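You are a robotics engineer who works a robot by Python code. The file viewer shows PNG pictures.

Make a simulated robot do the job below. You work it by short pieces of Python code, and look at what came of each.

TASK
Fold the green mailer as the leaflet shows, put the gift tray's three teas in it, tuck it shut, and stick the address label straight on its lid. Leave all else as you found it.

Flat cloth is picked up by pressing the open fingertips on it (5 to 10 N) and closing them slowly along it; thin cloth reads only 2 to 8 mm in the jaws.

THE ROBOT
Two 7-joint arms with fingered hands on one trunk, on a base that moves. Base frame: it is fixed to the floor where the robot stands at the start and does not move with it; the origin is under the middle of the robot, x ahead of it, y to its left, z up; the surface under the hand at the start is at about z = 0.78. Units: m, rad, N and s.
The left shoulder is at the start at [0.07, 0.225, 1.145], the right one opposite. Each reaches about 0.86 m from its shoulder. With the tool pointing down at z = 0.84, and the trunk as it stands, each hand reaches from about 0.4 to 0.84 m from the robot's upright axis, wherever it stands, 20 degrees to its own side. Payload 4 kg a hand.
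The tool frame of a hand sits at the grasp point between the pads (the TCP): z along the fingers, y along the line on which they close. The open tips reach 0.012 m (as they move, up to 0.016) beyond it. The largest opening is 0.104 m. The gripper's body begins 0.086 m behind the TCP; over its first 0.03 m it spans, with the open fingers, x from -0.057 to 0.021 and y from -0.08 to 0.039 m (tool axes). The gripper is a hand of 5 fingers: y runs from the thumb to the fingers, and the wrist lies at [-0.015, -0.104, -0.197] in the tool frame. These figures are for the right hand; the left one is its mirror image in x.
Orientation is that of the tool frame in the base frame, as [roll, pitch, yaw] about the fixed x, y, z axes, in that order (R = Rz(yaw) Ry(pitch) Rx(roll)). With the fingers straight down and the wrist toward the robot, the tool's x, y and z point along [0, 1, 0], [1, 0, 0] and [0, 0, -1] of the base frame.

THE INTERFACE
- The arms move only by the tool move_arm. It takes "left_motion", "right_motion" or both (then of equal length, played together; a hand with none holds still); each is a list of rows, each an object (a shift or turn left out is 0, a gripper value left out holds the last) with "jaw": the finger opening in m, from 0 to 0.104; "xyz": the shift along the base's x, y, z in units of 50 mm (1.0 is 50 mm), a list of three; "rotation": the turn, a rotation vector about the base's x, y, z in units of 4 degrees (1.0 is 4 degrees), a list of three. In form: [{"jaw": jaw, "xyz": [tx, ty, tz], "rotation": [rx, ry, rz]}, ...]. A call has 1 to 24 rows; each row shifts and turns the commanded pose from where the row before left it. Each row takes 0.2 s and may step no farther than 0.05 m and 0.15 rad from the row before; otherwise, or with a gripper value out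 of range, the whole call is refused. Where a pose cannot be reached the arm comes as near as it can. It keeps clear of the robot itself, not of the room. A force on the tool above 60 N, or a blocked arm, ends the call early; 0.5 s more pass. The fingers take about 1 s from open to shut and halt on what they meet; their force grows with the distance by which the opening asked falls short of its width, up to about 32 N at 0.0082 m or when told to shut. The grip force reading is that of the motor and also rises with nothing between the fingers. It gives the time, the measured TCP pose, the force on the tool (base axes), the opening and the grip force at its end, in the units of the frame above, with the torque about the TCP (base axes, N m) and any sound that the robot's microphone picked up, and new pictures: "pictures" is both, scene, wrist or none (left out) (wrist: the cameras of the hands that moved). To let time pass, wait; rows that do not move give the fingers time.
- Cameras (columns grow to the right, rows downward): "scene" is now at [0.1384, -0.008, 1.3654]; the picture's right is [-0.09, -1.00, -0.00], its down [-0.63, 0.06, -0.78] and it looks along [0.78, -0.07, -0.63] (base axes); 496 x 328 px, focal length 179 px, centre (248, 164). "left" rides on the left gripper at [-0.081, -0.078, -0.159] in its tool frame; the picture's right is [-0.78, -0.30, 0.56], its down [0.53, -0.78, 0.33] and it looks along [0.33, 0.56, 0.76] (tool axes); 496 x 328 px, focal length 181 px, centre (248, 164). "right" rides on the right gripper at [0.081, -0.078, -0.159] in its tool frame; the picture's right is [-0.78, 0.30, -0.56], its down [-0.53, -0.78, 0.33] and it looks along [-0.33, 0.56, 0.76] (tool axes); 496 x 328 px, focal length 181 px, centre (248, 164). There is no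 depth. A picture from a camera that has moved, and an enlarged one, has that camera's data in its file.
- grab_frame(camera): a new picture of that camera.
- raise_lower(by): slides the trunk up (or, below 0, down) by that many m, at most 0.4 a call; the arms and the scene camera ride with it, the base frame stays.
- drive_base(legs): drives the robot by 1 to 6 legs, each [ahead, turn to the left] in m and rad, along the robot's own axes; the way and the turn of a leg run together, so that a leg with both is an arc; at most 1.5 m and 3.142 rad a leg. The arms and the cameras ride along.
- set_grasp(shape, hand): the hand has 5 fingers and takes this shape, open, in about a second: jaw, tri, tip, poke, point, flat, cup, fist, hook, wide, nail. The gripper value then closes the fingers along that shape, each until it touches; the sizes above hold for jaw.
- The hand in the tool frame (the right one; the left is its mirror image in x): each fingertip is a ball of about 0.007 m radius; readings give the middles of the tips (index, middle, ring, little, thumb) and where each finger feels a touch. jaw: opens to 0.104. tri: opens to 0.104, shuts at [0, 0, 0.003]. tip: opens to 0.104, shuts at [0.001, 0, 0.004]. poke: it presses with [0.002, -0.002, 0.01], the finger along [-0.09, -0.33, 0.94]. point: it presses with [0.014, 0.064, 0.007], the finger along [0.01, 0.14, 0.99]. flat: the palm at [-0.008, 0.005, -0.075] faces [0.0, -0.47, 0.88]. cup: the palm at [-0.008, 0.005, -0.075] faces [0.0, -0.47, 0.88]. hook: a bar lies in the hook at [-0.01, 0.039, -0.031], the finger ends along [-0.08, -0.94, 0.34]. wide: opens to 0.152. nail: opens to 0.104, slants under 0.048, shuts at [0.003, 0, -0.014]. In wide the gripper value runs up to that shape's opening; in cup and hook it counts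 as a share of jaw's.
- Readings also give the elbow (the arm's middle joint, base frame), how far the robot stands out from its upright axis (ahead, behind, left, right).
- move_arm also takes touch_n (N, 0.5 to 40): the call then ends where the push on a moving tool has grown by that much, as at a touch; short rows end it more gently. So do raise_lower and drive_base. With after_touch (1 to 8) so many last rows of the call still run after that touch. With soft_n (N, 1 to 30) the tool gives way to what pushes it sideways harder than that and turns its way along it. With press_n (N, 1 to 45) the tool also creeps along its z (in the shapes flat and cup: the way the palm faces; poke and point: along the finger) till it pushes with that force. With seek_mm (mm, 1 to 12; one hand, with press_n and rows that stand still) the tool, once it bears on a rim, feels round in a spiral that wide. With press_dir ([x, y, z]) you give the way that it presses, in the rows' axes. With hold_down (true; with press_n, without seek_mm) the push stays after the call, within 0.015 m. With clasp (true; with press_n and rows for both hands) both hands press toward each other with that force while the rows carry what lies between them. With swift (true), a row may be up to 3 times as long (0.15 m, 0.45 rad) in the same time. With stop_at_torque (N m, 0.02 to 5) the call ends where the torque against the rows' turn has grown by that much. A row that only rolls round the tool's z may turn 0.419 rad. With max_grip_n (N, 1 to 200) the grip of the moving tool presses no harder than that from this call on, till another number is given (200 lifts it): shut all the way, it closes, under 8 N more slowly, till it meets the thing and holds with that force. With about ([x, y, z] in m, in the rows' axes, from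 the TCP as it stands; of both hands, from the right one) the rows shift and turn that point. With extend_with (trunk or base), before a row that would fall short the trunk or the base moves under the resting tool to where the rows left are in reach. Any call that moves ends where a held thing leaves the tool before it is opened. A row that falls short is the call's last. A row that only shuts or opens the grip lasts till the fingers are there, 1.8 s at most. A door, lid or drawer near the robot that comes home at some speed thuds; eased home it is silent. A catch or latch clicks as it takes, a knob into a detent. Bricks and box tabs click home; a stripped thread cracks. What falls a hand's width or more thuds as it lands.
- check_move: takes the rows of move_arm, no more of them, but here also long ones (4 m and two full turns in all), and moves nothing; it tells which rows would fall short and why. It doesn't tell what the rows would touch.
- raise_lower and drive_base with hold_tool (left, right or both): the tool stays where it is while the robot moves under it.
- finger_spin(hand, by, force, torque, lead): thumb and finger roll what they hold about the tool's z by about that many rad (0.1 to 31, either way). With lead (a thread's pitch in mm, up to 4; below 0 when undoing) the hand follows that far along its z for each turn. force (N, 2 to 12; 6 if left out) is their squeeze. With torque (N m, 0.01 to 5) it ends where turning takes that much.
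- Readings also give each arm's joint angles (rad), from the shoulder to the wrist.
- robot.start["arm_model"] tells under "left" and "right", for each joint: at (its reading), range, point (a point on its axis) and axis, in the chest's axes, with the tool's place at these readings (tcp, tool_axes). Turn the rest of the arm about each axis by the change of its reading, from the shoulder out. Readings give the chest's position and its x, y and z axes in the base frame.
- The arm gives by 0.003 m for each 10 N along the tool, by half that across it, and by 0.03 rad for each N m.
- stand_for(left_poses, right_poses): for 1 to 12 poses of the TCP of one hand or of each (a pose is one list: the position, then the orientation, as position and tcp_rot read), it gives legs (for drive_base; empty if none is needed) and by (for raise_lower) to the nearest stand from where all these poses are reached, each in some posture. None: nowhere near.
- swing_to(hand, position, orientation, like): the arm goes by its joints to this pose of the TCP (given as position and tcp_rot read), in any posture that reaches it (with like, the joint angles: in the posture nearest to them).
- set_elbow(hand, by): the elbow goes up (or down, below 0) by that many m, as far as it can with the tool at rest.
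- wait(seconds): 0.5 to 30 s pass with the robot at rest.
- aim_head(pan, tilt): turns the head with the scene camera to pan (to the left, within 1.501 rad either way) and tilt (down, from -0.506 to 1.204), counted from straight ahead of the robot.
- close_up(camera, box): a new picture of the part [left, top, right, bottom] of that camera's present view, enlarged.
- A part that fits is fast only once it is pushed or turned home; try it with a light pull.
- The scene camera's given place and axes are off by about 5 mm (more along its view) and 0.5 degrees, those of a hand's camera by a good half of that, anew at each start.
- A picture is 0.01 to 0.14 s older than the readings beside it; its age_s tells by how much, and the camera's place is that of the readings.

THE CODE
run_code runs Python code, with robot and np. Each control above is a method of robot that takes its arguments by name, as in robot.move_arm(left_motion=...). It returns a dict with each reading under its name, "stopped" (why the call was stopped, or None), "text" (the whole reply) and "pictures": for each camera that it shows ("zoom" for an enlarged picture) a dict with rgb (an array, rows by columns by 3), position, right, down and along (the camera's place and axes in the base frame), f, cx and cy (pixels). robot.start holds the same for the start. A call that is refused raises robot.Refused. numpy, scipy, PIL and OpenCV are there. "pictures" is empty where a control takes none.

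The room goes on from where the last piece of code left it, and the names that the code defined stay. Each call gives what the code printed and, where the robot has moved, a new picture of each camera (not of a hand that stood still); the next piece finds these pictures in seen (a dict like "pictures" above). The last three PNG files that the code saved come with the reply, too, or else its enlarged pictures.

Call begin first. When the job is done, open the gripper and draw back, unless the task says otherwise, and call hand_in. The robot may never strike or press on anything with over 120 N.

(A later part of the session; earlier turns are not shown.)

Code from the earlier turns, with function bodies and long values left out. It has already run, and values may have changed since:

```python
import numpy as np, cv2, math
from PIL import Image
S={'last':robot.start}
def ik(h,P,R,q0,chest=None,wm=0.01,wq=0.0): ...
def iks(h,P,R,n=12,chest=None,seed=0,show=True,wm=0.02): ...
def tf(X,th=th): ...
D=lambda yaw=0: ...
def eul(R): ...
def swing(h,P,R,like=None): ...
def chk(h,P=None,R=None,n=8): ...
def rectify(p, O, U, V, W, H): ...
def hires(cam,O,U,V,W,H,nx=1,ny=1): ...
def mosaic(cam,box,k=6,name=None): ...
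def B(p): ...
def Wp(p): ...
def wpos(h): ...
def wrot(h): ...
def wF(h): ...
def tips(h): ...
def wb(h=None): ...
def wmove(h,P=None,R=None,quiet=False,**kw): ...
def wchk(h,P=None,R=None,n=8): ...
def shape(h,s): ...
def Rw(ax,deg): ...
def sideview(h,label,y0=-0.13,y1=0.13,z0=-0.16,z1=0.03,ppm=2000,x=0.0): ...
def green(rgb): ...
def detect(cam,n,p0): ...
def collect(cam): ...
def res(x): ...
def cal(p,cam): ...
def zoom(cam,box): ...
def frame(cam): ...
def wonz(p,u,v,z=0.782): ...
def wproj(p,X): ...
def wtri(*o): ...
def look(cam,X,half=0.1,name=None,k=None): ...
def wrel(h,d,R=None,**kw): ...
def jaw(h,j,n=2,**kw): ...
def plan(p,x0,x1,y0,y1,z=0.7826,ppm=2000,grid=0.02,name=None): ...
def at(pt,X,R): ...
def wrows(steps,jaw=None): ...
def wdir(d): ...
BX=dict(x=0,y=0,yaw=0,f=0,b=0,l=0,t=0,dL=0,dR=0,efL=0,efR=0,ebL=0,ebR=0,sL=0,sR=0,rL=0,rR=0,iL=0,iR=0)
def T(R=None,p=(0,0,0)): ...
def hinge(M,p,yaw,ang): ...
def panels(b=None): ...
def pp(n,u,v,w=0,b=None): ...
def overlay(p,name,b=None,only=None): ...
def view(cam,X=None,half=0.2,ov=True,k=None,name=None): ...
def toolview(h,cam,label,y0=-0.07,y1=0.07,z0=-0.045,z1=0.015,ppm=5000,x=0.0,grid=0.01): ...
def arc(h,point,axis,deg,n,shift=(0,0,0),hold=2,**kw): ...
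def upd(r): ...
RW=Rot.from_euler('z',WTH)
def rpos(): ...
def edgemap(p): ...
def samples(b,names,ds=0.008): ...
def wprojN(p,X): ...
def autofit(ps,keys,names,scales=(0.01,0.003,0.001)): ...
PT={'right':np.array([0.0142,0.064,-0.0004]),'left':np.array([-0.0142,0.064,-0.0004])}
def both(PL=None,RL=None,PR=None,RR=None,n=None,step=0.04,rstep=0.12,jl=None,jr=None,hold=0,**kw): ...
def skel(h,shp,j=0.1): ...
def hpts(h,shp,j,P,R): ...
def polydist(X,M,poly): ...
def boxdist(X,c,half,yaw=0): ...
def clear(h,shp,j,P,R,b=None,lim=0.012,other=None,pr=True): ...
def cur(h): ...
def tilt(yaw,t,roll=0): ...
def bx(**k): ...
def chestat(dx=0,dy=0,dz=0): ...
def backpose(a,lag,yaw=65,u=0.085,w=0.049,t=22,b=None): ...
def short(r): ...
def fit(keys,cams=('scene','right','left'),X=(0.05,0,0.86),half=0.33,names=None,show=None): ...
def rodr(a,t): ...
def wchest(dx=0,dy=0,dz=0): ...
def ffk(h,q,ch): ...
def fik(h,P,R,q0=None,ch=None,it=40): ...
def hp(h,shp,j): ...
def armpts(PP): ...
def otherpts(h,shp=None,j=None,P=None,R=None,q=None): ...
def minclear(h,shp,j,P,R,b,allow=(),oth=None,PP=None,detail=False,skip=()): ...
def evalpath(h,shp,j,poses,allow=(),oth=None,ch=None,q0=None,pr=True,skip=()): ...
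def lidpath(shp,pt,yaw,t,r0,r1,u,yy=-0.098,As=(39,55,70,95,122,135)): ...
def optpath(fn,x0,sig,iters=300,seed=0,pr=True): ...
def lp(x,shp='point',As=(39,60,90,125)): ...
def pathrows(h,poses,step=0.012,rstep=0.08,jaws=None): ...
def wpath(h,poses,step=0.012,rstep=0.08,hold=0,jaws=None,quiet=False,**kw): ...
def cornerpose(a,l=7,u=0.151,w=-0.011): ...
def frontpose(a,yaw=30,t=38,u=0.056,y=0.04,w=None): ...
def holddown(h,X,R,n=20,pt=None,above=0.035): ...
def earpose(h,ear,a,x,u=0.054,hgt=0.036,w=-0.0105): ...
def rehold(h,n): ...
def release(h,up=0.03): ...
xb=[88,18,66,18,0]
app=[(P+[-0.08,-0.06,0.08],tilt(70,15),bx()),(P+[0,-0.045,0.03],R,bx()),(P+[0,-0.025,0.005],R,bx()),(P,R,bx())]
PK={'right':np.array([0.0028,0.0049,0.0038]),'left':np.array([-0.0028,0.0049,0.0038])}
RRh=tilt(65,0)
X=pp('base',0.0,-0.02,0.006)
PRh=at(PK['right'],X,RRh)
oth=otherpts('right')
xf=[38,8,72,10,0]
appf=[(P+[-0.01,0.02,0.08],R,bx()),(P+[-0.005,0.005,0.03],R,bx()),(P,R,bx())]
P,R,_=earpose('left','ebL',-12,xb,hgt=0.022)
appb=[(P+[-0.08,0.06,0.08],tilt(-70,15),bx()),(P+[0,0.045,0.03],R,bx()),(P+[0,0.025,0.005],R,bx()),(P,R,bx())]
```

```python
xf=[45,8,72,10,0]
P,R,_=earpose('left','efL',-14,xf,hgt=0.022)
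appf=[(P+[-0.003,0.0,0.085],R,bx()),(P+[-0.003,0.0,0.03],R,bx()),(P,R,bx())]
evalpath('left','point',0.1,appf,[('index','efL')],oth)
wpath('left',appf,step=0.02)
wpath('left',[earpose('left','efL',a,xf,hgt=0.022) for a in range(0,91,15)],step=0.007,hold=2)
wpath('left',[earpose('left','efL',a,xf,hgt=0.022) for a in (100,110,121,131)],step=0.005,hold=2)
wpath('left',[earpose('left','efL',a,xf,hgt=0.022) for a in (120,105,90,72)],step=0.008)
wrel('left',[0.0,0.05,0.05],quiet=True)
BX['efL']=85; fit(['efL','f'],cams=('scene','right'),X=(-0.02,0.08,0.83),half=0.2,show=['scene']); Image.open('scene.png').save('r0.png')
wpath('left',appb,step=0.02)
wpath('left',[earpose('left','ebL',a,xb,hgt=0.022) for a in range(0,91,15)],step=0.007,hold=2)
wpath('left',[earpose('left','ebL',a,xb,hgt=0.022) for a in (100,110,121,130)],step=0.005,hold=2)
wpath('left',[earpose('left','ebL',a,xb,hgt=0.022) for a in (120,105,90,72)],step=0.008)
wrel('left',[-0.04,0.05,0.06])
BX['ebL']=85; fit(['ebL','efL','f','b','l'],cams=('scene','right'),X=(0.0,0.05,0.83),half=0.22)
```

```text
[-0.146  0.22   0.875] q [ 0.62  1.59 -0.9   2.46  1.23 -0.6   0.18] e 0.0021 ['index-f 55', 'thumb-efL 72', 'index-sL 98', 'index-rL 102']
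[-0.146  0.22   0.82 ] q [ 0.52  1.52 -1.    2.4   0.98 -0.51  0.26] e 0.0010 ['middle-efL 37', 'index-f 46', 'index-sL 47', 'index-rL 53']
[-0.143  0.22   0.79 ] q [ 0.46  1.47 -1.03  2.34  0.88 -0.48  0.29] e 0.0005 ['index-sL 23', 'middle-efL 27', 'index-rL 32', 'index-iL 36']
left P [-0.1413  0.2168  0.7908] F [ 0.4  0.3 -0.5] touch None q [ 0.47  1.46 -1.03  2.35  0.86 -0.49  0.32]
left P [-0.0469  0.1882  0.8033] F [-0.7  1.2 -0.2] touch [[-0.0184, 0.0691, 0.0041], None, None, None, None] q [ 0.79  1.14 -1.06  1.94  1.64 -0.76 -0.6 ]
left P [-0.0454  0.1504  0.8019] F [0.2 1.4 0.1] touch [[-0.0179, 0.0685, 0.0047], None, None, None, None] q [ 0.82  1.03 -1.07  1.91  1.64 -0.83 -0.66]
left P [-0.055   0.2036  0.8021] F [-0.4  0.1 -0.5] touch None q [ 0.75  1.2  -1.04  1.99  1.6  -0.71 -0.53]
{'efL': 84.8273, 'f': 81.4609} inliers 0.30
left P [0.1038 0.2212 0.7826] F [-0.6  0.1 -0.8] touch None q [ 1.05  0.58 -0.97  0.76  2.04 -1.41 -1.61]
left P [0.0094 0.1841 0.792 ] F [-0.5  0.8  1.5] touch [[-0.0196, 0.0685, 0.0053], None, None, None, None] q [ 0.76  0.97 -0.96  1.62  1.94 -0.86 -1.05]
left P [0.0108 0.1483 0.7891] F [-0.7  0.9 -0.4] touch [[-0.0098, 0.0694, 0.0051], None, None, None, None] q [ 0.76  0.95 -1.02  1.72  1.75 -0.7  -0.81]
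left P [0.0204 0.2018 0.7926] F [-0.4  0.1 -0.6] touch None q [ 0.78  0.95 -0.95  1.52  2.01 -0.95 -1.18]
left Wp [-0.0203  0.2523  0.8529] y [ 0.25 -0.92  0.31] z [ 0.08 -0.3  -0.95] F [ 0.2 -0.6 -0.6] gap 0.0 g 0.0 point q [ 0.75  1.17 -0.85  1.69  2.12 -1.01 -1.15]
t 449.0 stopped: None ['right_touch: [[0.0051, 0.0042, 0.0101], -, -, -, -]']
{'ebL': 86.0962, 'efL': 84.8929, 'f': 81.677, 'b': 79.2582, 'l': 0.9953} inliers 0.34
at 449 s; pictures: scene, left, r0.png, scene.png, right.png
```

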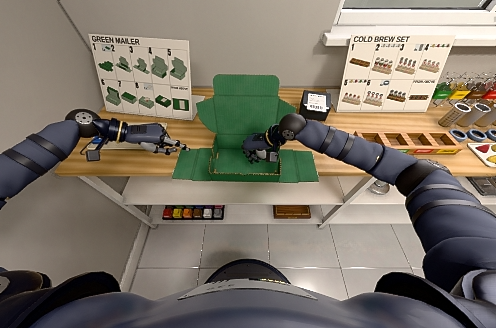

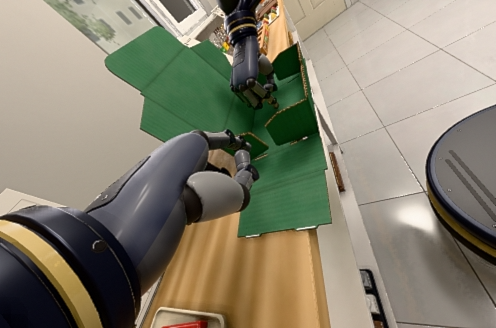

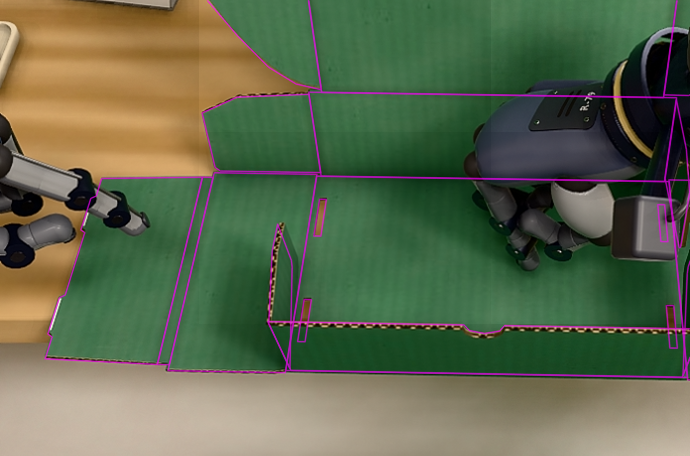

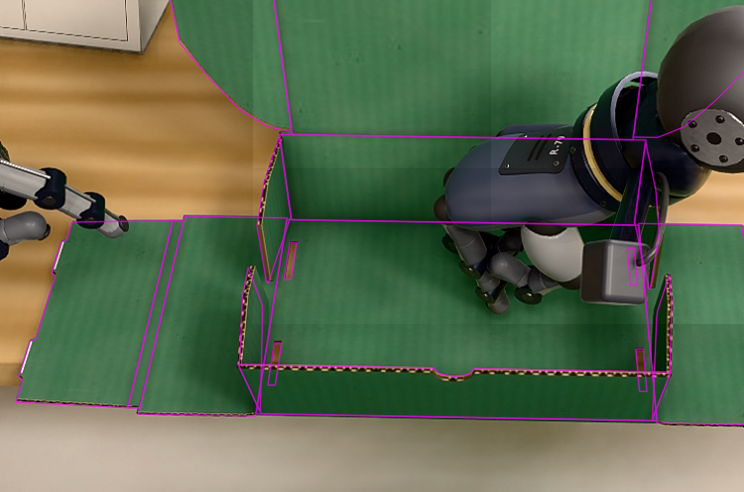

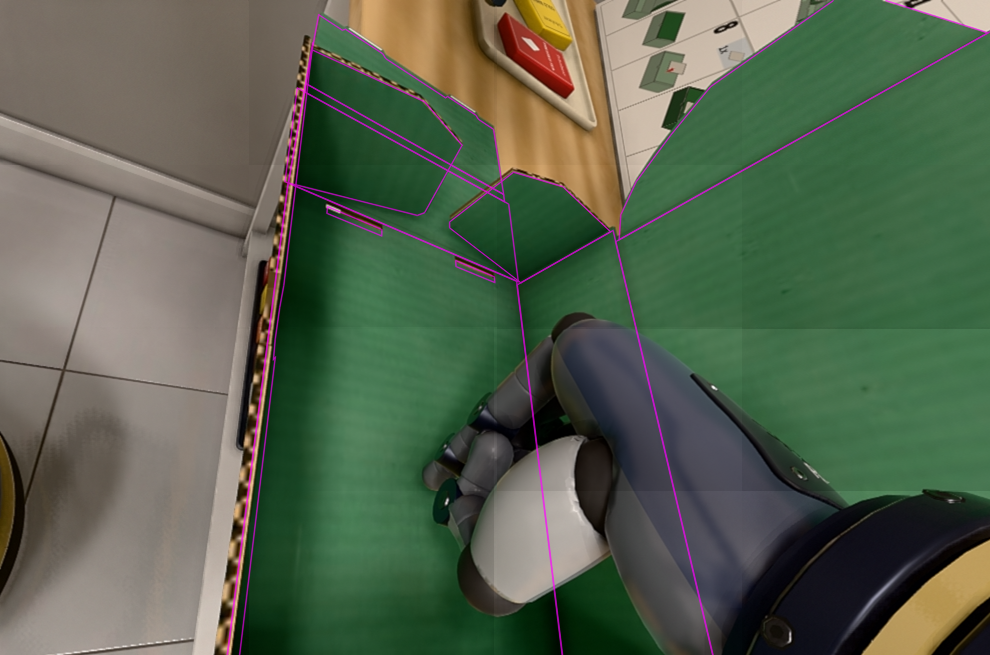

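```python
def sidepose(h,a,w=None,u=0.056):
    sg=1 if h=='left' else -1; n='sL' if h=='left' else 'sR'; k=np.clip((a-15)/55,0,1)
    b=bx(**{n:max(a,0)}); w=-0.0105-0.009*max(0,1-a/30) if w is None else w
    xx=-0.061+0.03*k; R=tilt(-sg*(35+30*k),36-16*k)
    return at(PT[h],pp(n,u,-sg*xx,w,b),R),R,b
print(pp('sL',0.056,0.061),pp('sR',0.056,-0.061))
ch=wchest(dz=0.08); oth=otherpts('right')
P0,R0_,_=sidepose('left',0,w=-0.028)
appS=[([-0.11,0.25,0.86],tilt(-55,20),bx()),(P0+[-0.035,0.03,0.08],tilt(-45,28),bx()),(P0+[-0.035,0.024,0.02],R0_,bx()),(P0+[-0.03,0.021,0],R0_,bx()),(P0,R0_,bx())]
evalpath('left','point',0.1,appS+[sidepose('left',a) for a in (0,15,30,50,70,90)],[('index','sL'),('index','rL')],oth,ch)
```

```text
[-0.0676  0.1735  0.782 ] [-0.0743 -0.1704  0.782 ]
[-0.11  0.25  0.86] q [ 0.06  1.45 -0.64  2.07  2.17 -0.32 -1.17] e 0.0003 ['index-efL 76', 'index-f 77', 'index-iL 93', 'index-table 103']
[-0.137  0.245  0.796] q [-0.52  1.13 -0.19  2.02  2.29 -0.22 -1.56] e 0.0001 ['index-iL 46', 'index-table 70', 'index-efL 73', 'index-f 74']
[-0.137  0.239  0.736] q [-0.56  0.64 -0.05  1.84  2.23 -0.38 -1.82] e 0.0001 ['index-iL 18', 'index-table 50', 'thumb-sL 56', 'thumb-rL 57']
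[-0.132  0.236  0.716] q [-0.52  0.58 -0.06  1.76  2.19 -0.43 -1.84] e 0.0001 ['index-iL 21', 'index-table 45', 'thumb-sL 56', 'thumb-rL 56']
[-0.102  0.215  0.716] q [-0.41  0.6  -0.17  1.74  2.15 -0.35 -1.78] e 0.0000 ['index-iL -1', 'index-table 15', 'thumb-sL 25', 'thumb-rL 27']
[-0.102  0.215  0.725] q [-0.41  0.62 -0.17  1.77  2.13 -0.33 -1.73] e 0.0000 ['index-sL -4', 'index-rL -3', 'index-iL -2', 'index-table 15']
[-0.102  0.217  0.744] q [-0.43  0.68 -0.17  1.84  2.11 -0.28 -1.66] e 0.0000 ['index-rL -5', 'index-iL -5', 'index-sL -4', 'index-table 15']
[-0.089  0.219  0.767] q [-0.28  0.92 -0.33  1.86  2.08 -0.28 -1.45] e 0.0000 ['index-iL -7', 'index-rL -5', 'index-sL -4', 'index-table 18']
[-0.071  0.216  0.79 ] q [ 0.03  1.07 -0.57  1.83  2.01 -0.42 -1.26] e 0.0001 ['index-iL -4', 'index-rL -1', 'thumb-sL 21', 'index-table 31']
[-0.051  0.206  0.809] q [ 0.35  1.06 -0.76  1.76  1.92 -0.65 -1.15] e 0.0000 ['index-iL 1', 'index-efL 19', 'thumb-rL 28', 'thumb-sL 30']
[-0.051  0.188  0.816] q [ 0.39  1.05 -0.81  1.8   1.86 -0.62 -1.06] e 0.0001 ['index-efL 0', 'index-iL 6', 'thumb-rL 34', 'thumb-sL 34']
at 449 s; pictures: none, as the robot has not moved
```

```python
def sidepose(h,a,w=None,u=0.054):
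    sg=1 if h=='left' else -1; n='sL' if h=='left' else 'sR'; k=np.clip((a-30)/50,0,1)
    b=bx(**{n:max(a,0)}); w=-0.0105-0.011*max(0,1-a/50) if w is None else w
    xx=-0.061+0.035*k; R=tilt(-sg*(33+32*k),38-18*k)
    return at(PT[h],pp(n,u,-sg*xx,w,b),R),R,b
upd(robot.move_arm(right_motion=[{}]*5,press_n=3,press_dir=[0,0,-1]))
r=upd(robot.raise_lower(by=0.08,hold_tool='both')); rehold('right',22)
fit(['x','y','yaw'],cams=('scene','right'),X=(0.0,0.05,0.83),half=0.28,show=[])
P0,R0_,_=sidepose('left',0,w=-0.030)
appS=[([-0.11,0.25,0.86],tilt(-55,15),bx()),(P0+[-0.035,0.03,0.08],tilt(-42,22),bx()),(P0+[-0.035,0.024,0.02],R0_,bx()),(P0+[-0.03,0.02,0],R0_,bx()),(P0,R0_,bx())]
r=robot.check_move(left_motion=pathrows('left',appS+[sidepose('left',a) for a in (30,60,90)],0.08,0.3)); print(r['text'].split('\n')[0])
if r['text'].startswith('every'):
    wpath('left',appS,step=0.02,rstep=0.08)
    wpath('left',[sidepose('left',a) for a in (0,10,20,30,40,50)],step=0.005,hold=2)
    BX['sL']=50; fit(['sL','rL'],X=(-0.02,0.14,0.83),half=0.2)
```

```text
right hold [-0.0097 -0.0201  0.7905] [ 0.7551 -1.9621 23.5   ]
{'x': -0.0097, 'y': 0.0006, 'yaw': -1.3533} inliers 0.48
every row is in reach
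left P [-0.0988  0.212   0.7135] F [ 0.9  0.8 -0.2] touch None q [-0.04  1.   -0.92  1.71  1.08  0.43 -0.35]
left P [-0.0831  0.2092  0.7829] F [-0.2  1.2  0.2] touch [[-0.0187, 0.0656, -0.0189], None, None, None, None] q [ 0.38  1.23 -1.21  1.88  0.84  0.21  0.06]
{'sL': 50.7933, 'rL': 2.5795} inliers 0.25
at 463 s; pictures: scene, left, scene.png, right.png, left.png
```

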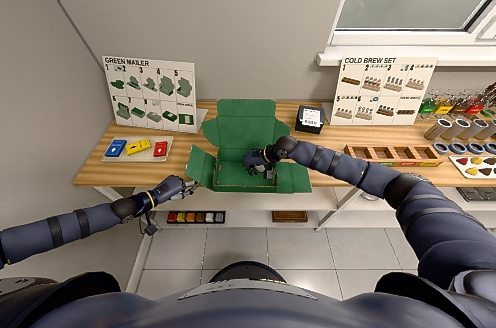

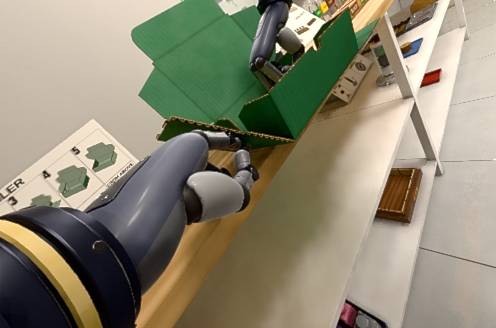

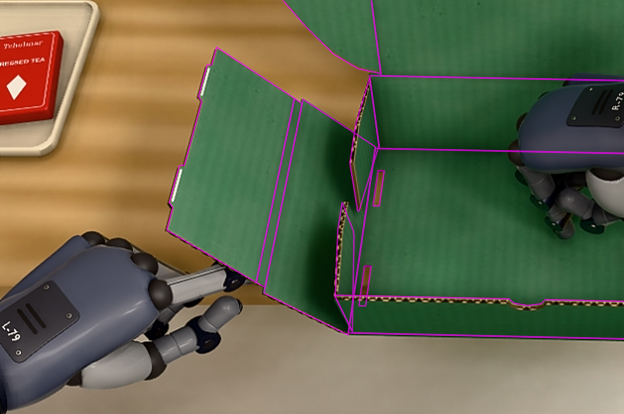

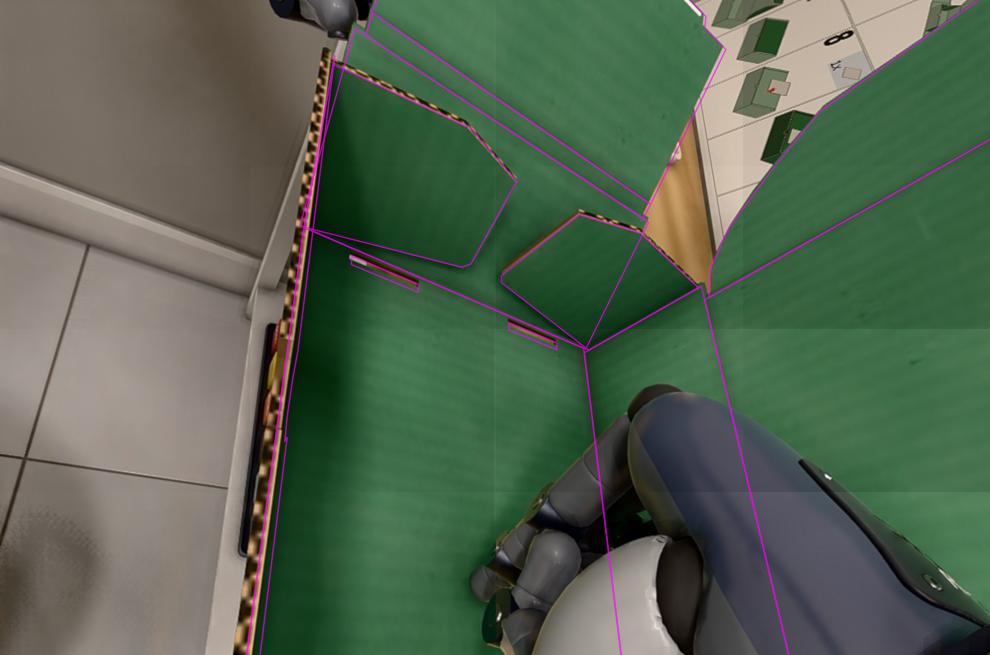

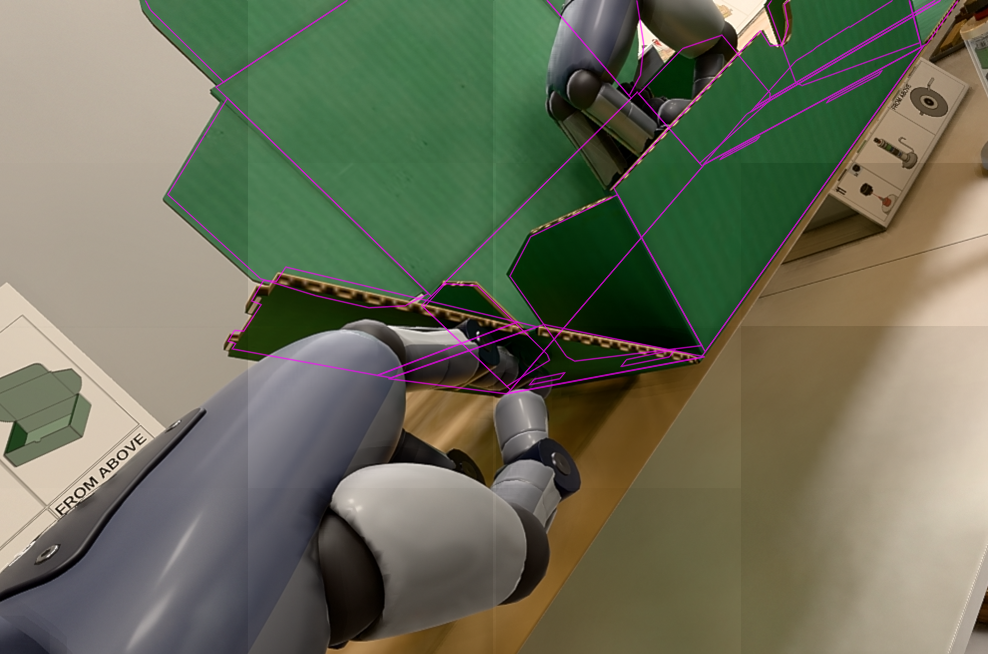

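```python
wpath('left',[sidepose('left',a) for a in (60,70,80,87)],step=0.004,rstep=0.04,hold=2)
wpath('left',[sidepose('left',a) for a in (91,)],step=0.002,hold=3)
BX.update(sL=89,rL=0,efL=90,ebL=90); fit(['sL','f','b'],X=(-0.02,0.12,0.84),half=0.18)
```

```text
left P [-0.0466  0.1907  0.8131] F [ 0.3  1.7 -1.7] touch [[-0.0175, 0.0691, 0.0054], None, None, None, None] q [ 1.5   1.06 -2.27  1.77  0.2   0.3   0.94]
left P [-0.0446  0.1871  0.8131] F [-1.2  2.4  0.3] touch [[-0.0195, 0.0679, 0.0056], None, None, None, None] q [ 1.49  1.05 -2.26  1.77  0.2   0.29  0.94]
{'sL': 92.1958, 'f': 81.3663, 'b': 79.5943} inliers 0.25
at 468 s; pictures: scene, left, scene.png, right.png, left.png
```

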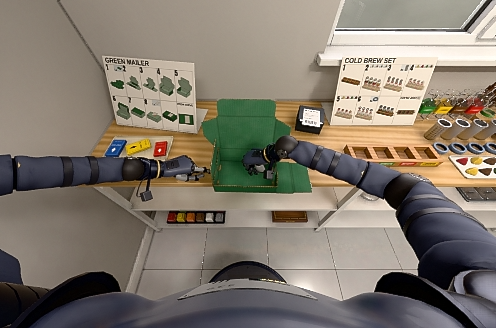

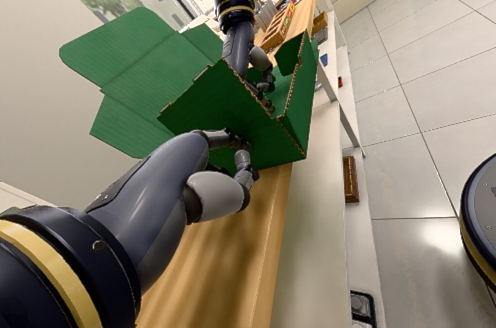

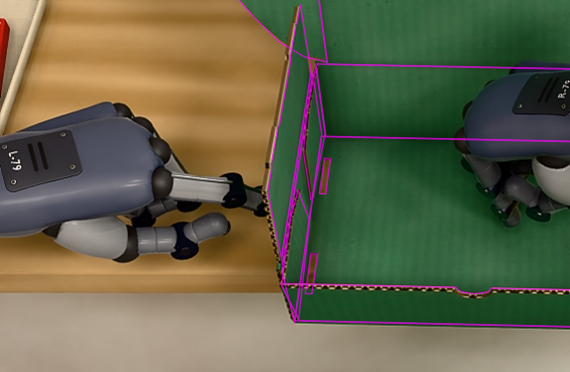

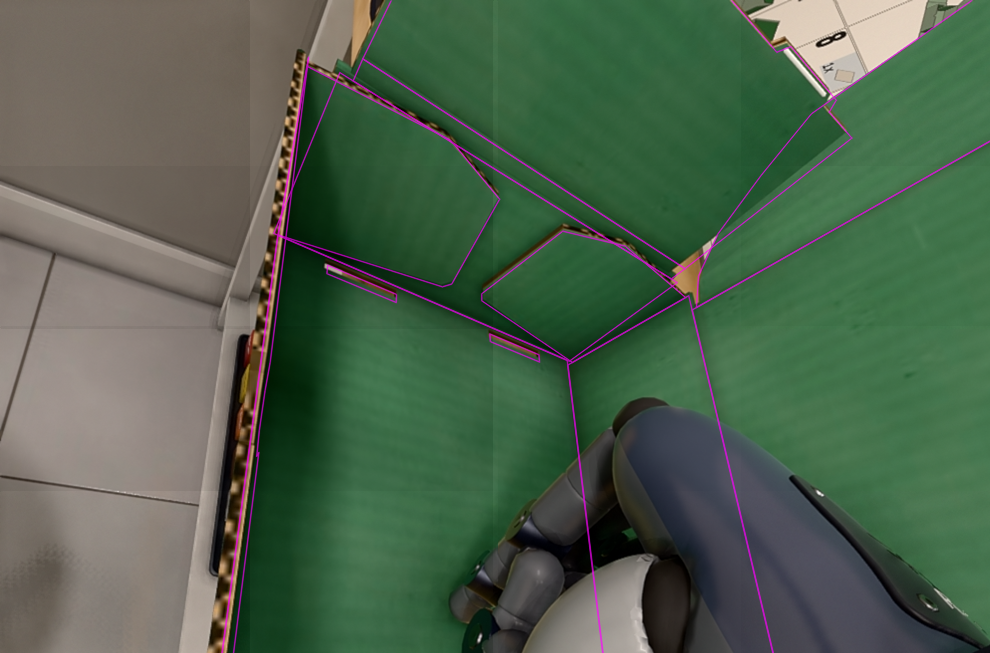

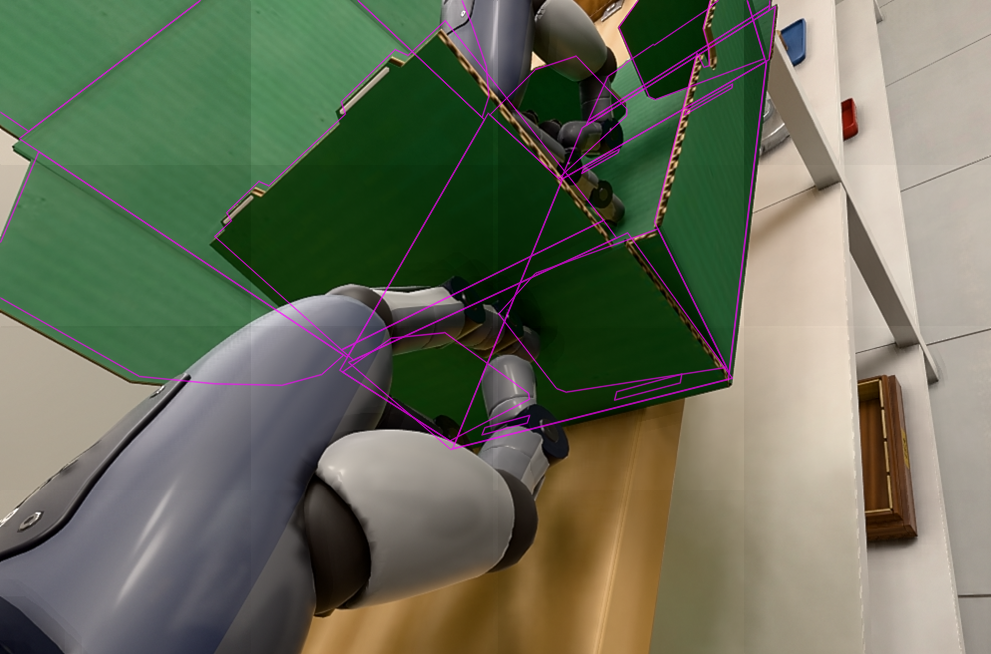

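```python
R=wrot('left'); P=wpos('left')
wpath('left',[(P+[0,0.012,-0.001],R),(P+[0,0.035,-0.008],R),(P+[-0.01,0.06,-0.012],R),(P+[-0.06,0.09,0.0],R)],step=0.008)
BX.update(sL=55,efL=87,ebL=87); fit(['sL','rL'],X=(-0.02,0.12,0.84),half=0.2,show=['scene'])
print(Wp(S['left_elbow']))
wmove('left',[-0.12,0.29,0.95],tilt(-60,15))
q,e,PP=fik('left',np.array([-0.08,0.24,0.98]),tilt(-45,0),np.array([1.0,1.2,-1.0,2.0,1.5,-1.0,0.0])); print(q,e)
try: swing('left',B([-0.08,0.24,0.98]),RW*tilt(-45,0),q)
except robot.Refused as e: print('refused',e)
```

```text
left P [-0.1045  0.2766  0.8126] F [-0.1 -0.3  0. ] touch None q [ 1.44  1.36 -2.2   1.82 -0.13  0.48  1.08]
{'sL': 57.5882, 'rL': 0.8392} inliers 0.29
[-0.3621  0.541   1.1728]
left Wp [-0.1203  0.2919  0.9526] y [ 0.49 -0.83  0.26] z [ 0.13 -0.23 -0.97] F [ 0.7  0.4 -0.5] gap 0.0958 g 0.0 point q [ 1.85  1.68 -2.12  2.12 -0.98  0.69  2.13]
t 473.5 stopped: None ['right_touch: [[0.0045, 0.0054, 0.0106], -, -, -, -]']
[ 0.9722  1.3538 -1.0008  2.2124  1.4398 -0.9862  0.0415] 7.223899374502715e-05
left p [0.514  0.1877 0.9792] rpy [179.6  -0.2  26.6] F [0.9, 0.0, 0.2] gap 0.0958 g 0.0 elb [0.3339, 0.5628, 1.1558]
t 477.2 stopped: None
[ 0.962  1.354 -0.983  2.217  1.44  -0.99   0.045]
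at 477 s; pictures: scene, left, right.png, left.png, scene.png
```

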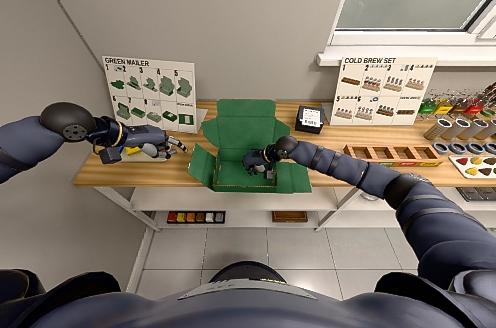

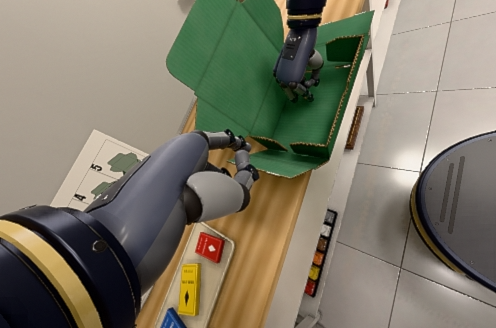

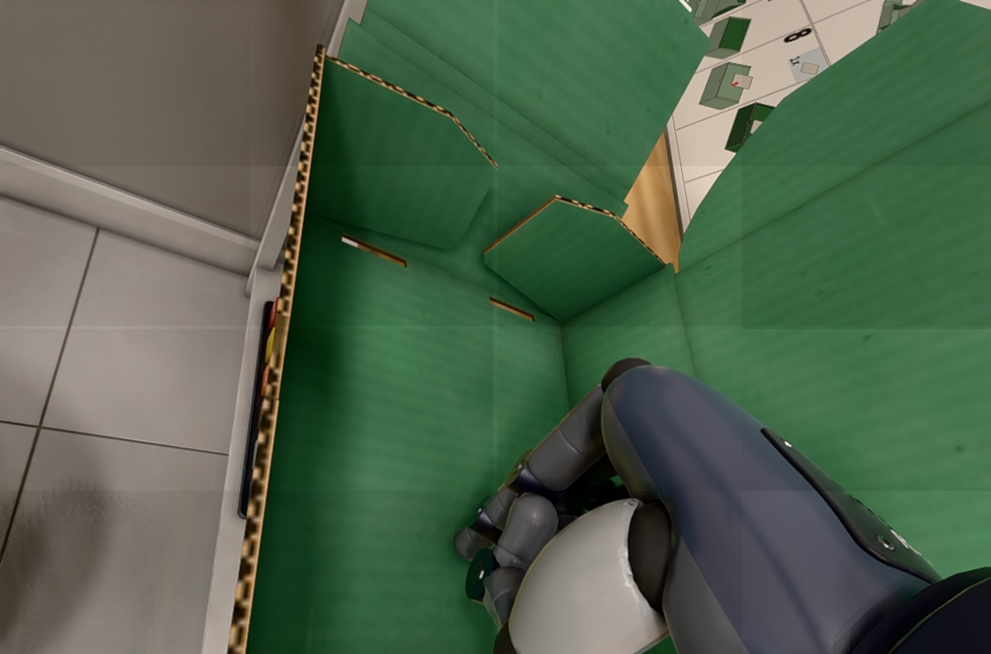

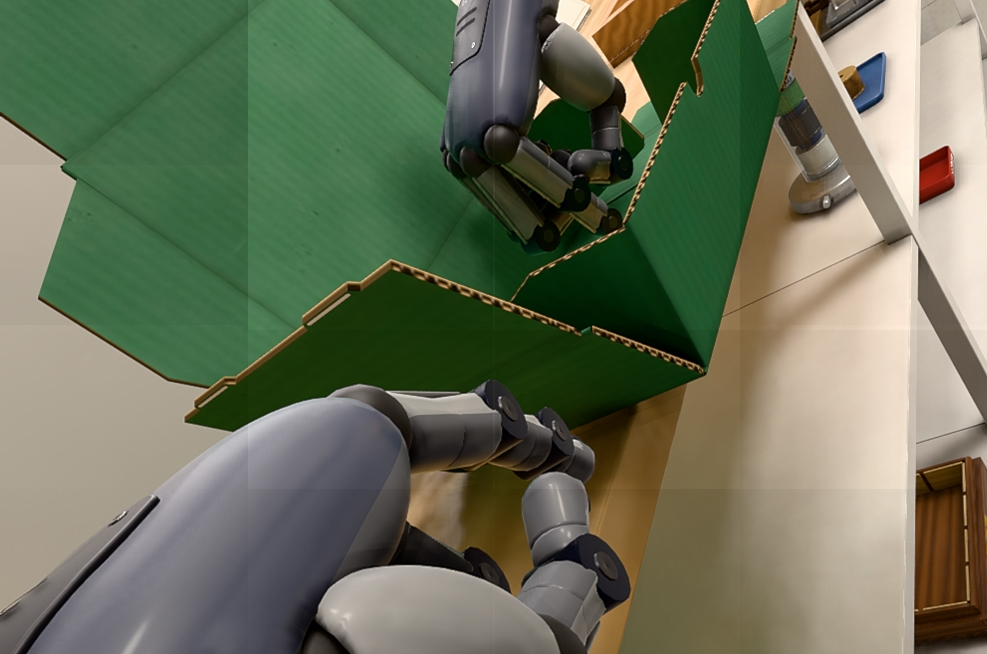

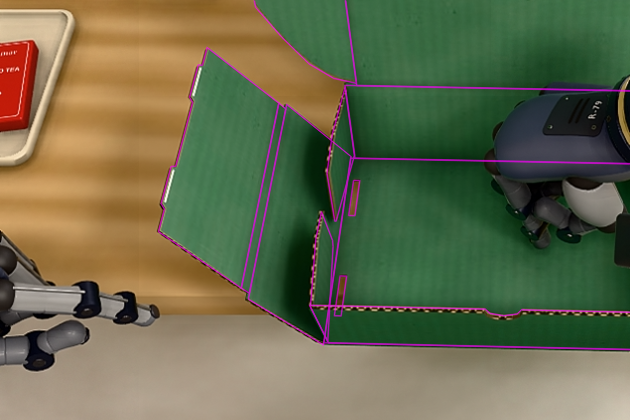

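```python
release('right',0.02); wrel('right',[0,0,0.09],quiet=True); wmove('right',[-0.09,-0.25,0.93],tilt(45,8))
shape('right','point'); shape('left','poke')
RLh=tilt(-62,0); X=pp('base',0.0,0.03,0.006); PLh=at(PK['left'],X,RLh)
evalpath('left','poke',0.1,[(PLh+[-0.03,0.05,0.17],RLh,BX),(PLh+[0,0,0.12],RLh,BX),(PLh+[0,0,0.05],RLh,BX),(PLh,RLh,BX)],[('index','base'),('index','table')],otherpts('right'))
wpath('left',[(PLh+[-0.03,0.05,0.17],RLh),(PLh+[0,0,0.12],RLh)],step=0.03)
holddown('left',X,RLh,22,PK['left'])
fit(['x','y','yaw','b','f','dR'],X=(0.0,-0.02,0.83),half=0.28,show=['scene'])
P0,R0_,_=sidepose('right',0,w=-0.030)
appS=[([-0.11,-0.25,0.86],tilt(45,15),bx()),(P0+[-0.035,-0.03,0.08],tilt(42,22),bx()),(P0+[-0.035,-0.024,0.02],R0_,bx()),(P0+[-0.03,-0.02,0],R0_,bx()),(P0,R0_,bx())]
evalpath('right','point',0.1,appS+[sidepose('right',a) for a in (30,60,90)],[('index','sR'),('index','rR')],otherpts('left'))
for s_ in (60,70,75,80,85,90):
    b=bx(sR=s_); M,poly=panels(b)['iR']; X=samples(b,['dR'],0.002); print(s_,round(polydist(X,M,poly)[0].min()*1000,1))
```

```text
right Wp [-0.0895 -0.2501  0.9329] y [0.7  0.69 0.14] z [ 0.1   0.1  -0.99] F [0.2 0.1 0. ] gap 0.0 g 0.2 poke q [ 0.8   1.46 -1.08  2.26  1.32 -0.62  0.03]
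t 481.8 stopped: None []
[-0.039  0.086  0.962] q [ 1.06  0.8  -1.07  2.02  1.29 -1.18  0.02] e 0.0001 ['palm-t 89', 'little-l 90', 'little-dL 92', 'index-efL 106']
[-0.009  0.036  0.912] q [ 1.02  0.62 -1.15  1.85  1.16 -1.11  0.01] e 0.0002 ['palm-l 50', 'palm-t 50', 'palm-dL 77', 'index-f 95']
[-0.009  0.036  0.842] q [ 0.91  0.61 -1.19  1.76  1.08 -0.99 -0.06] e 0.0001 ['palm-l 39', 'little-b 50', 'thumb-efL 53', 'thumb-f 58']
[-0.009  0.036  0.792] q [ 0.84  0.58 -1.22  1.67  1.04 -0.89 -0.12] e 0.0001 ['thumb-base 26', 'thumb-table 28', 'palm-l 30', 'little-b 31']
left P [-0.0082  0.0334  0.9133] F [-0.1 -0.4  0.1] touch None q [ 1.05  0.63 -1.18  1.84  1.18 -1.1   0.02]
left hold [-0.0107  0.0347  0.7911] [ 1.2341  0.4087 22.2   ] [[-0.0059, 0.001, 0.0098], None, None, None, None]
{'x': -0.0087, 'y': 0.0023, 'yaw': -1.5822, 'b': 78.6899, 'f': 81.5424, 'dR': 22.0168} inliers 0.46
[-0.11 -0.25  0.86] q [ 0.59  1.47 -1.2   2.2   1.02 -0.25  0.11] e 0.0002 ['index-efR 81', 'index-f 87', 'index-iR 88', 'index-table 94']
[-0.144 -0.235  0.792] q [-0.29  1.26 -0.53  2.13  0.27 -0.1   0.56] e 0.0000 ['index-iR 34', 'index-table 67', 'thumb-sR 67', 'thumb-rR 68']
[-0.144 -0.229  0.732] q [-0.53  0.78 -0.28  1.86 -0.    0.24  0.48] e 0.0002 ['index-iR 18', 'thumb-sR 56', 'thumb-rR 56', 'index-table 57']
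[-0.139 -0.225  0.712] q [-0.48  0.74 -0.33  1.78 -0.02  0.27  0.47] e 0.0000 ['index-iR 21', 'index-table 52', 'thumb-sR 56', 'thumb-rR 56']
[-0.109 -0.205  0.712] q [-0.36  0.72 -0.4   1.75 -0.04  0.21  0.49] e 0.0000 ['index-iR 2', 'index-table 22', 'thumb-sR 28', 'middle-rR 28']
[-0.109 -0.205  0.756] q [-0.41  0.79 -0.35  1.91 -0.01  0.1   0.52] e 0.0000 ['index-iR -4', 'index-rR -1', 'index-sR -0', 'index-table 26']
[-0.076 -0.202  0.794] q [ 0.58  1.21 -1.33  1.9   0.1   0.11  0.83] e 0.0002 ['index-iR 0', 'thumb-rR 23', 'thumb-sR 24', 'index-efR 26']
[-0.051 -0.184  0.814] q [ 1.34  1.08 -2.06  1.81 -0.18  0.23  1.28] e 0.0002 ['index-efR -1', 'index-iR 7', 'index-ebR 33', 'thumb-sR 35']
60 28.4
70 9.0
75 6.9
80 7.5
85 9.1
90 10.7
at 492 s; pictures: scene, right, left, right.png, left.png, scene.png
```

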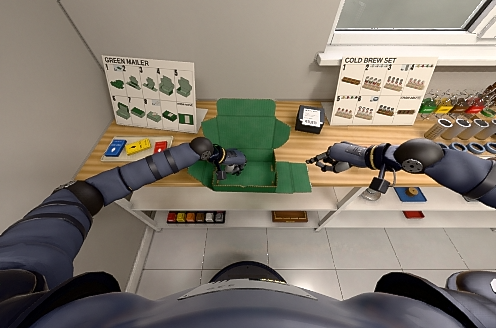

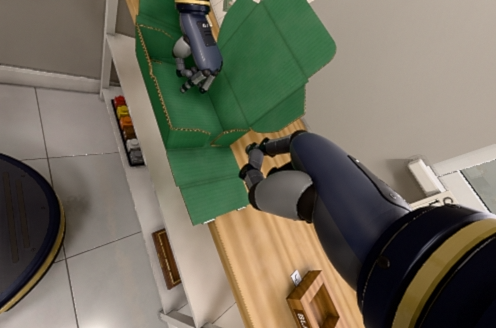

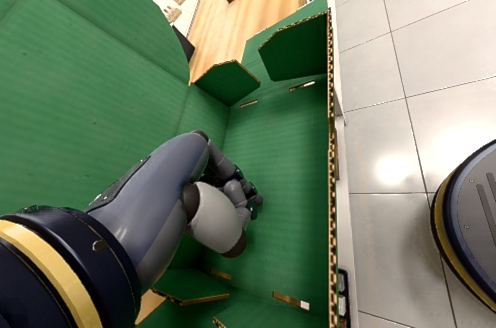

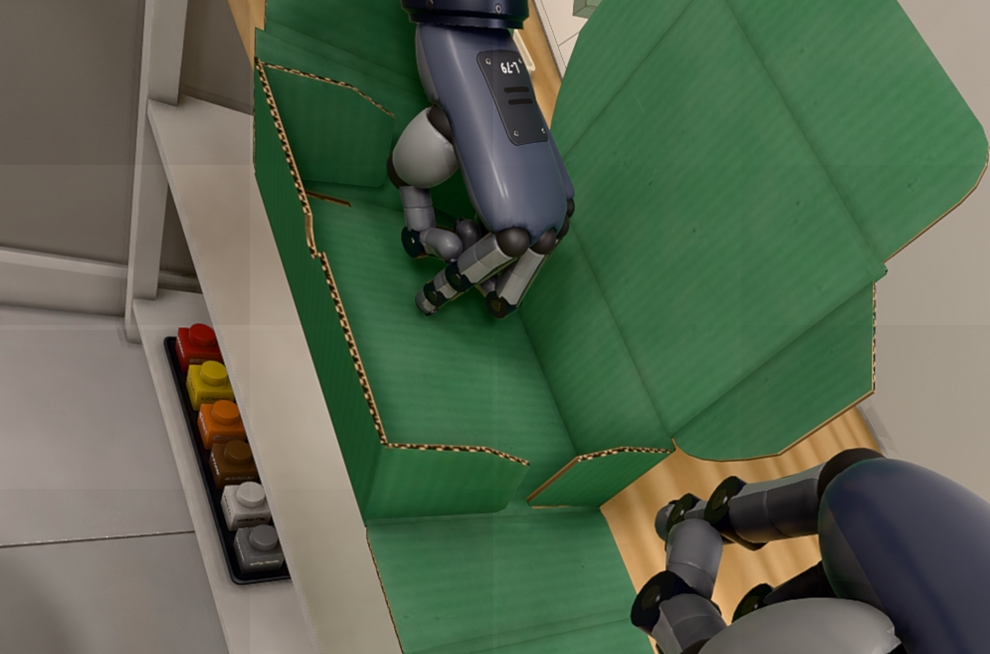

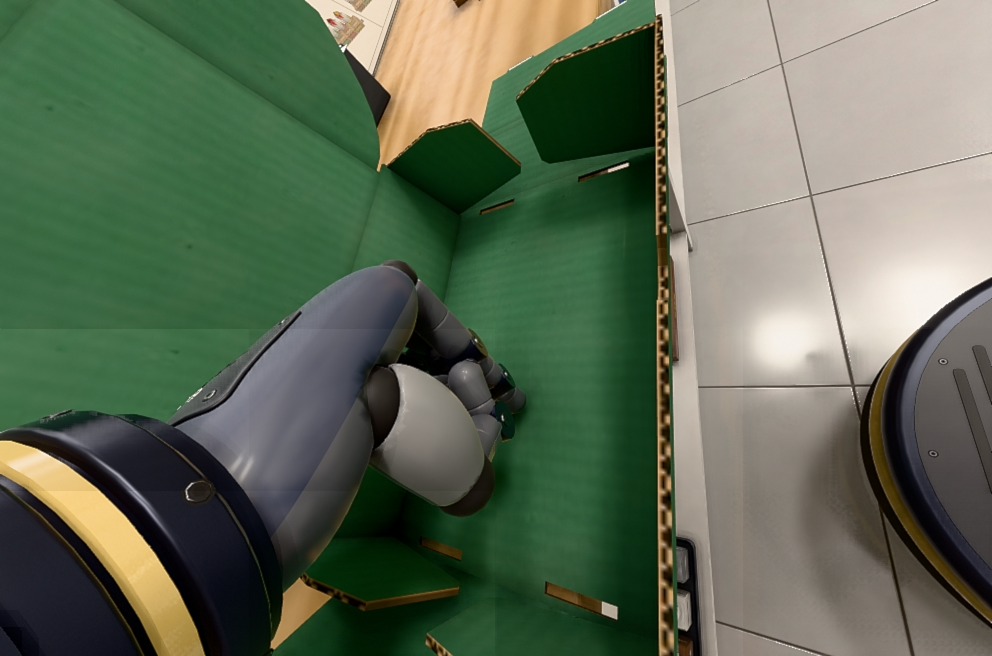

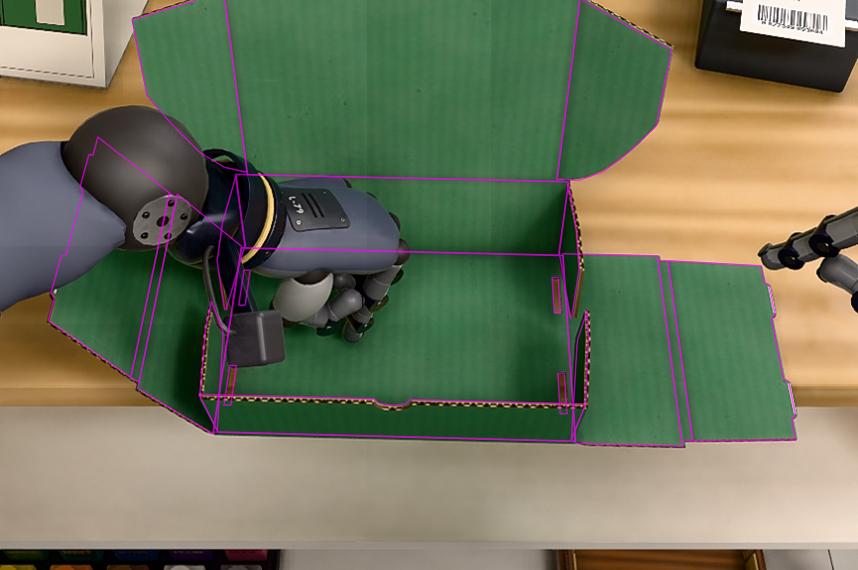

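```python
def sidepose(h,a,w=None,u=0.054):
    sg=1 if h=='left' else -1; n='sL' if h=='left' else 'sR'; k=np.clip((a-30)/50,0,1)
    b=bx(**{n:max(a,0)}); w=-0.0105-0.012*max(0,1-a/55) if w is None else w
    xx=-0.062+0.03*k; R=tilt(-sg*(15+35*k),30-22*k)
    return at(PT[h],pp(n,u,-sg*xx,w,b),R),R,b
P0,R0_,_=sidepose('right',0,w=-0.034)
appS=[([-0.13,-0.22,0.85],tilt(28,8),bx()),(P0+[-0.04,-0.02,0.07],tilt(22,18),bx()),(P0+[-0.038,-0.01,0.02],R0_,bx()),(P0+[-0.032,-0.008,0],R0_,bx()),(P0,R0_,bx())]
evalpath('right','point',0.1,appS+[sidepose('right',a) for a in (0,15,30,45,60,75,90)],[('index','sR'),('index','rR')],otherpts('left'))
r=robot.check_move(right_motion=pathrows('right',appS+[sidepose('right',a) for a in (30,60,90)],0.08,0.3)); print(r['text'].split('\n')[0])
if r['text'].startswith('every'):
    wpath('right',appS,step=0.02,rstep=0.08)
    wpath('right',[sidepose('right',a) for a in (0,10,20,30,40,50,60,70)],step=0.005,hold=2)
    BX['sR']=70; fit(['sR'],X=(0.0,-0.12,0.85),half=0.18)
```

```text
[-0.13 -0.22  0.85] q [ 0.52  1.33 -1.16  2.39  0.33 -0.73  0.94] e 0.0007 ['index-efR 59', 'index-f 64', 'index-iR 70', 'index-table 80']
[-0.165 -0.214  0.786] q [ 0.11  1.25 -1.14  2.31 -0.52 -0.72  1.49] e 0.0003 ['index-iR 30', 'index-efR 65', 'thumb-sR 65', 'index-f 66']
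[-0.163 -0.204  0.736] q [-0.11  1.04 -1.08  2.08 -1.1  -0.8   1.86] e 0.0001 ['index-iR 25', 'thumb-sR 56', 'thumb-rR 60', 'index-table 61']
[-0.157 -0.202  0.716] q [-0.1   0.99 -1.08  2.   -1.14 -0.77  1.89] e 0.0001 ['index-iR 26', 'index-table 55', 'thumb-sR 55', 'middle-rR 58']
[-0.125 -0.194  0.716] q [-0.02  0.94 -1.07  1.96 -1.05 -0.73  1.82] e 0.0000 ['index-iR 7', 'index-table 23', 'middle-rR 28', 'middle-sR 29']
[-0.125 -0.194  0.727] q [-0.02  0.96 -1.07  2.   -1.01 -0.74  1.79] e 0.0000 ['index-sR -5', 'index-iR 5', 'index-table 23', 'middle-rR 23']
[-0.125 -0.197  0.745] q [-0.01  1.   -1.07  2.06 -0.96 -0.76  1.76] e 0.0000 ['index-sR -5', 'index-rR -2', 'index-iR 0', 'index-table 23']
[-0.125 -0.195  0.763] q [ 0.    1.03 -1.07  2.12 -0.9  -0.78  1.71] e 0.0000 ['index-sR -3', 'index-rR -3', 'index-iR -3', 'index-table 27']
[-0.113 -0.197  0.785] q [ 0.2   1.16 -1.12  2.18 -0.53 -0.58  1.48] e 0.0001 ['index-iR -8', 'index-rR -3', 'index-sR -2', 'index-table 30']
[-0.098 -0.196  0.805] q [ 0.56  1.22 -1.32  2.17  0.01 -0.44  1.06] e 0.0001 ['index-iR -5', 'index-rR -1', 'index-sR -0', 'index-efR 27']
[-0.081 -0.192  0.82 ] q [ 1.01  1.2  -1.64  2.1   0.68 -0.39  0.5 ] e 0.0002 ['index-iR 0', 'index-efR 14', 'thumb-rR 20', 'thumb-sR 22']
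[-0.074 -0.181  0.827] q [ 1.11  1.15 -1.7   2.08  0.86 -0.44  0.34] e 0.0001 ['index-efR 0', 'index-iR 4', 'thumb-rR 26', 'thumb-sR 27']
every row is in reach
right P [-0.1285 -0.1952  0.7136] F [ 0.4 -0.2 -0.5] touch None q [-0.02  0.95 -1.09  1.96 -1.07 -0.73  1.86]
right P [-0.0847 -0.1951  0.812 ] F [-1.3 -0.2 -0.6] touch [[0.0191, 0.0648, -0.0185], None, None, None, None] q [ 0.89  1.22 -1.58  2.12  0.43 -0.38  0.72]
{'sR': 71.4344} inliers 0.11
at 504 s; pictures: scene, right, scene.png, right.png, left.png
```

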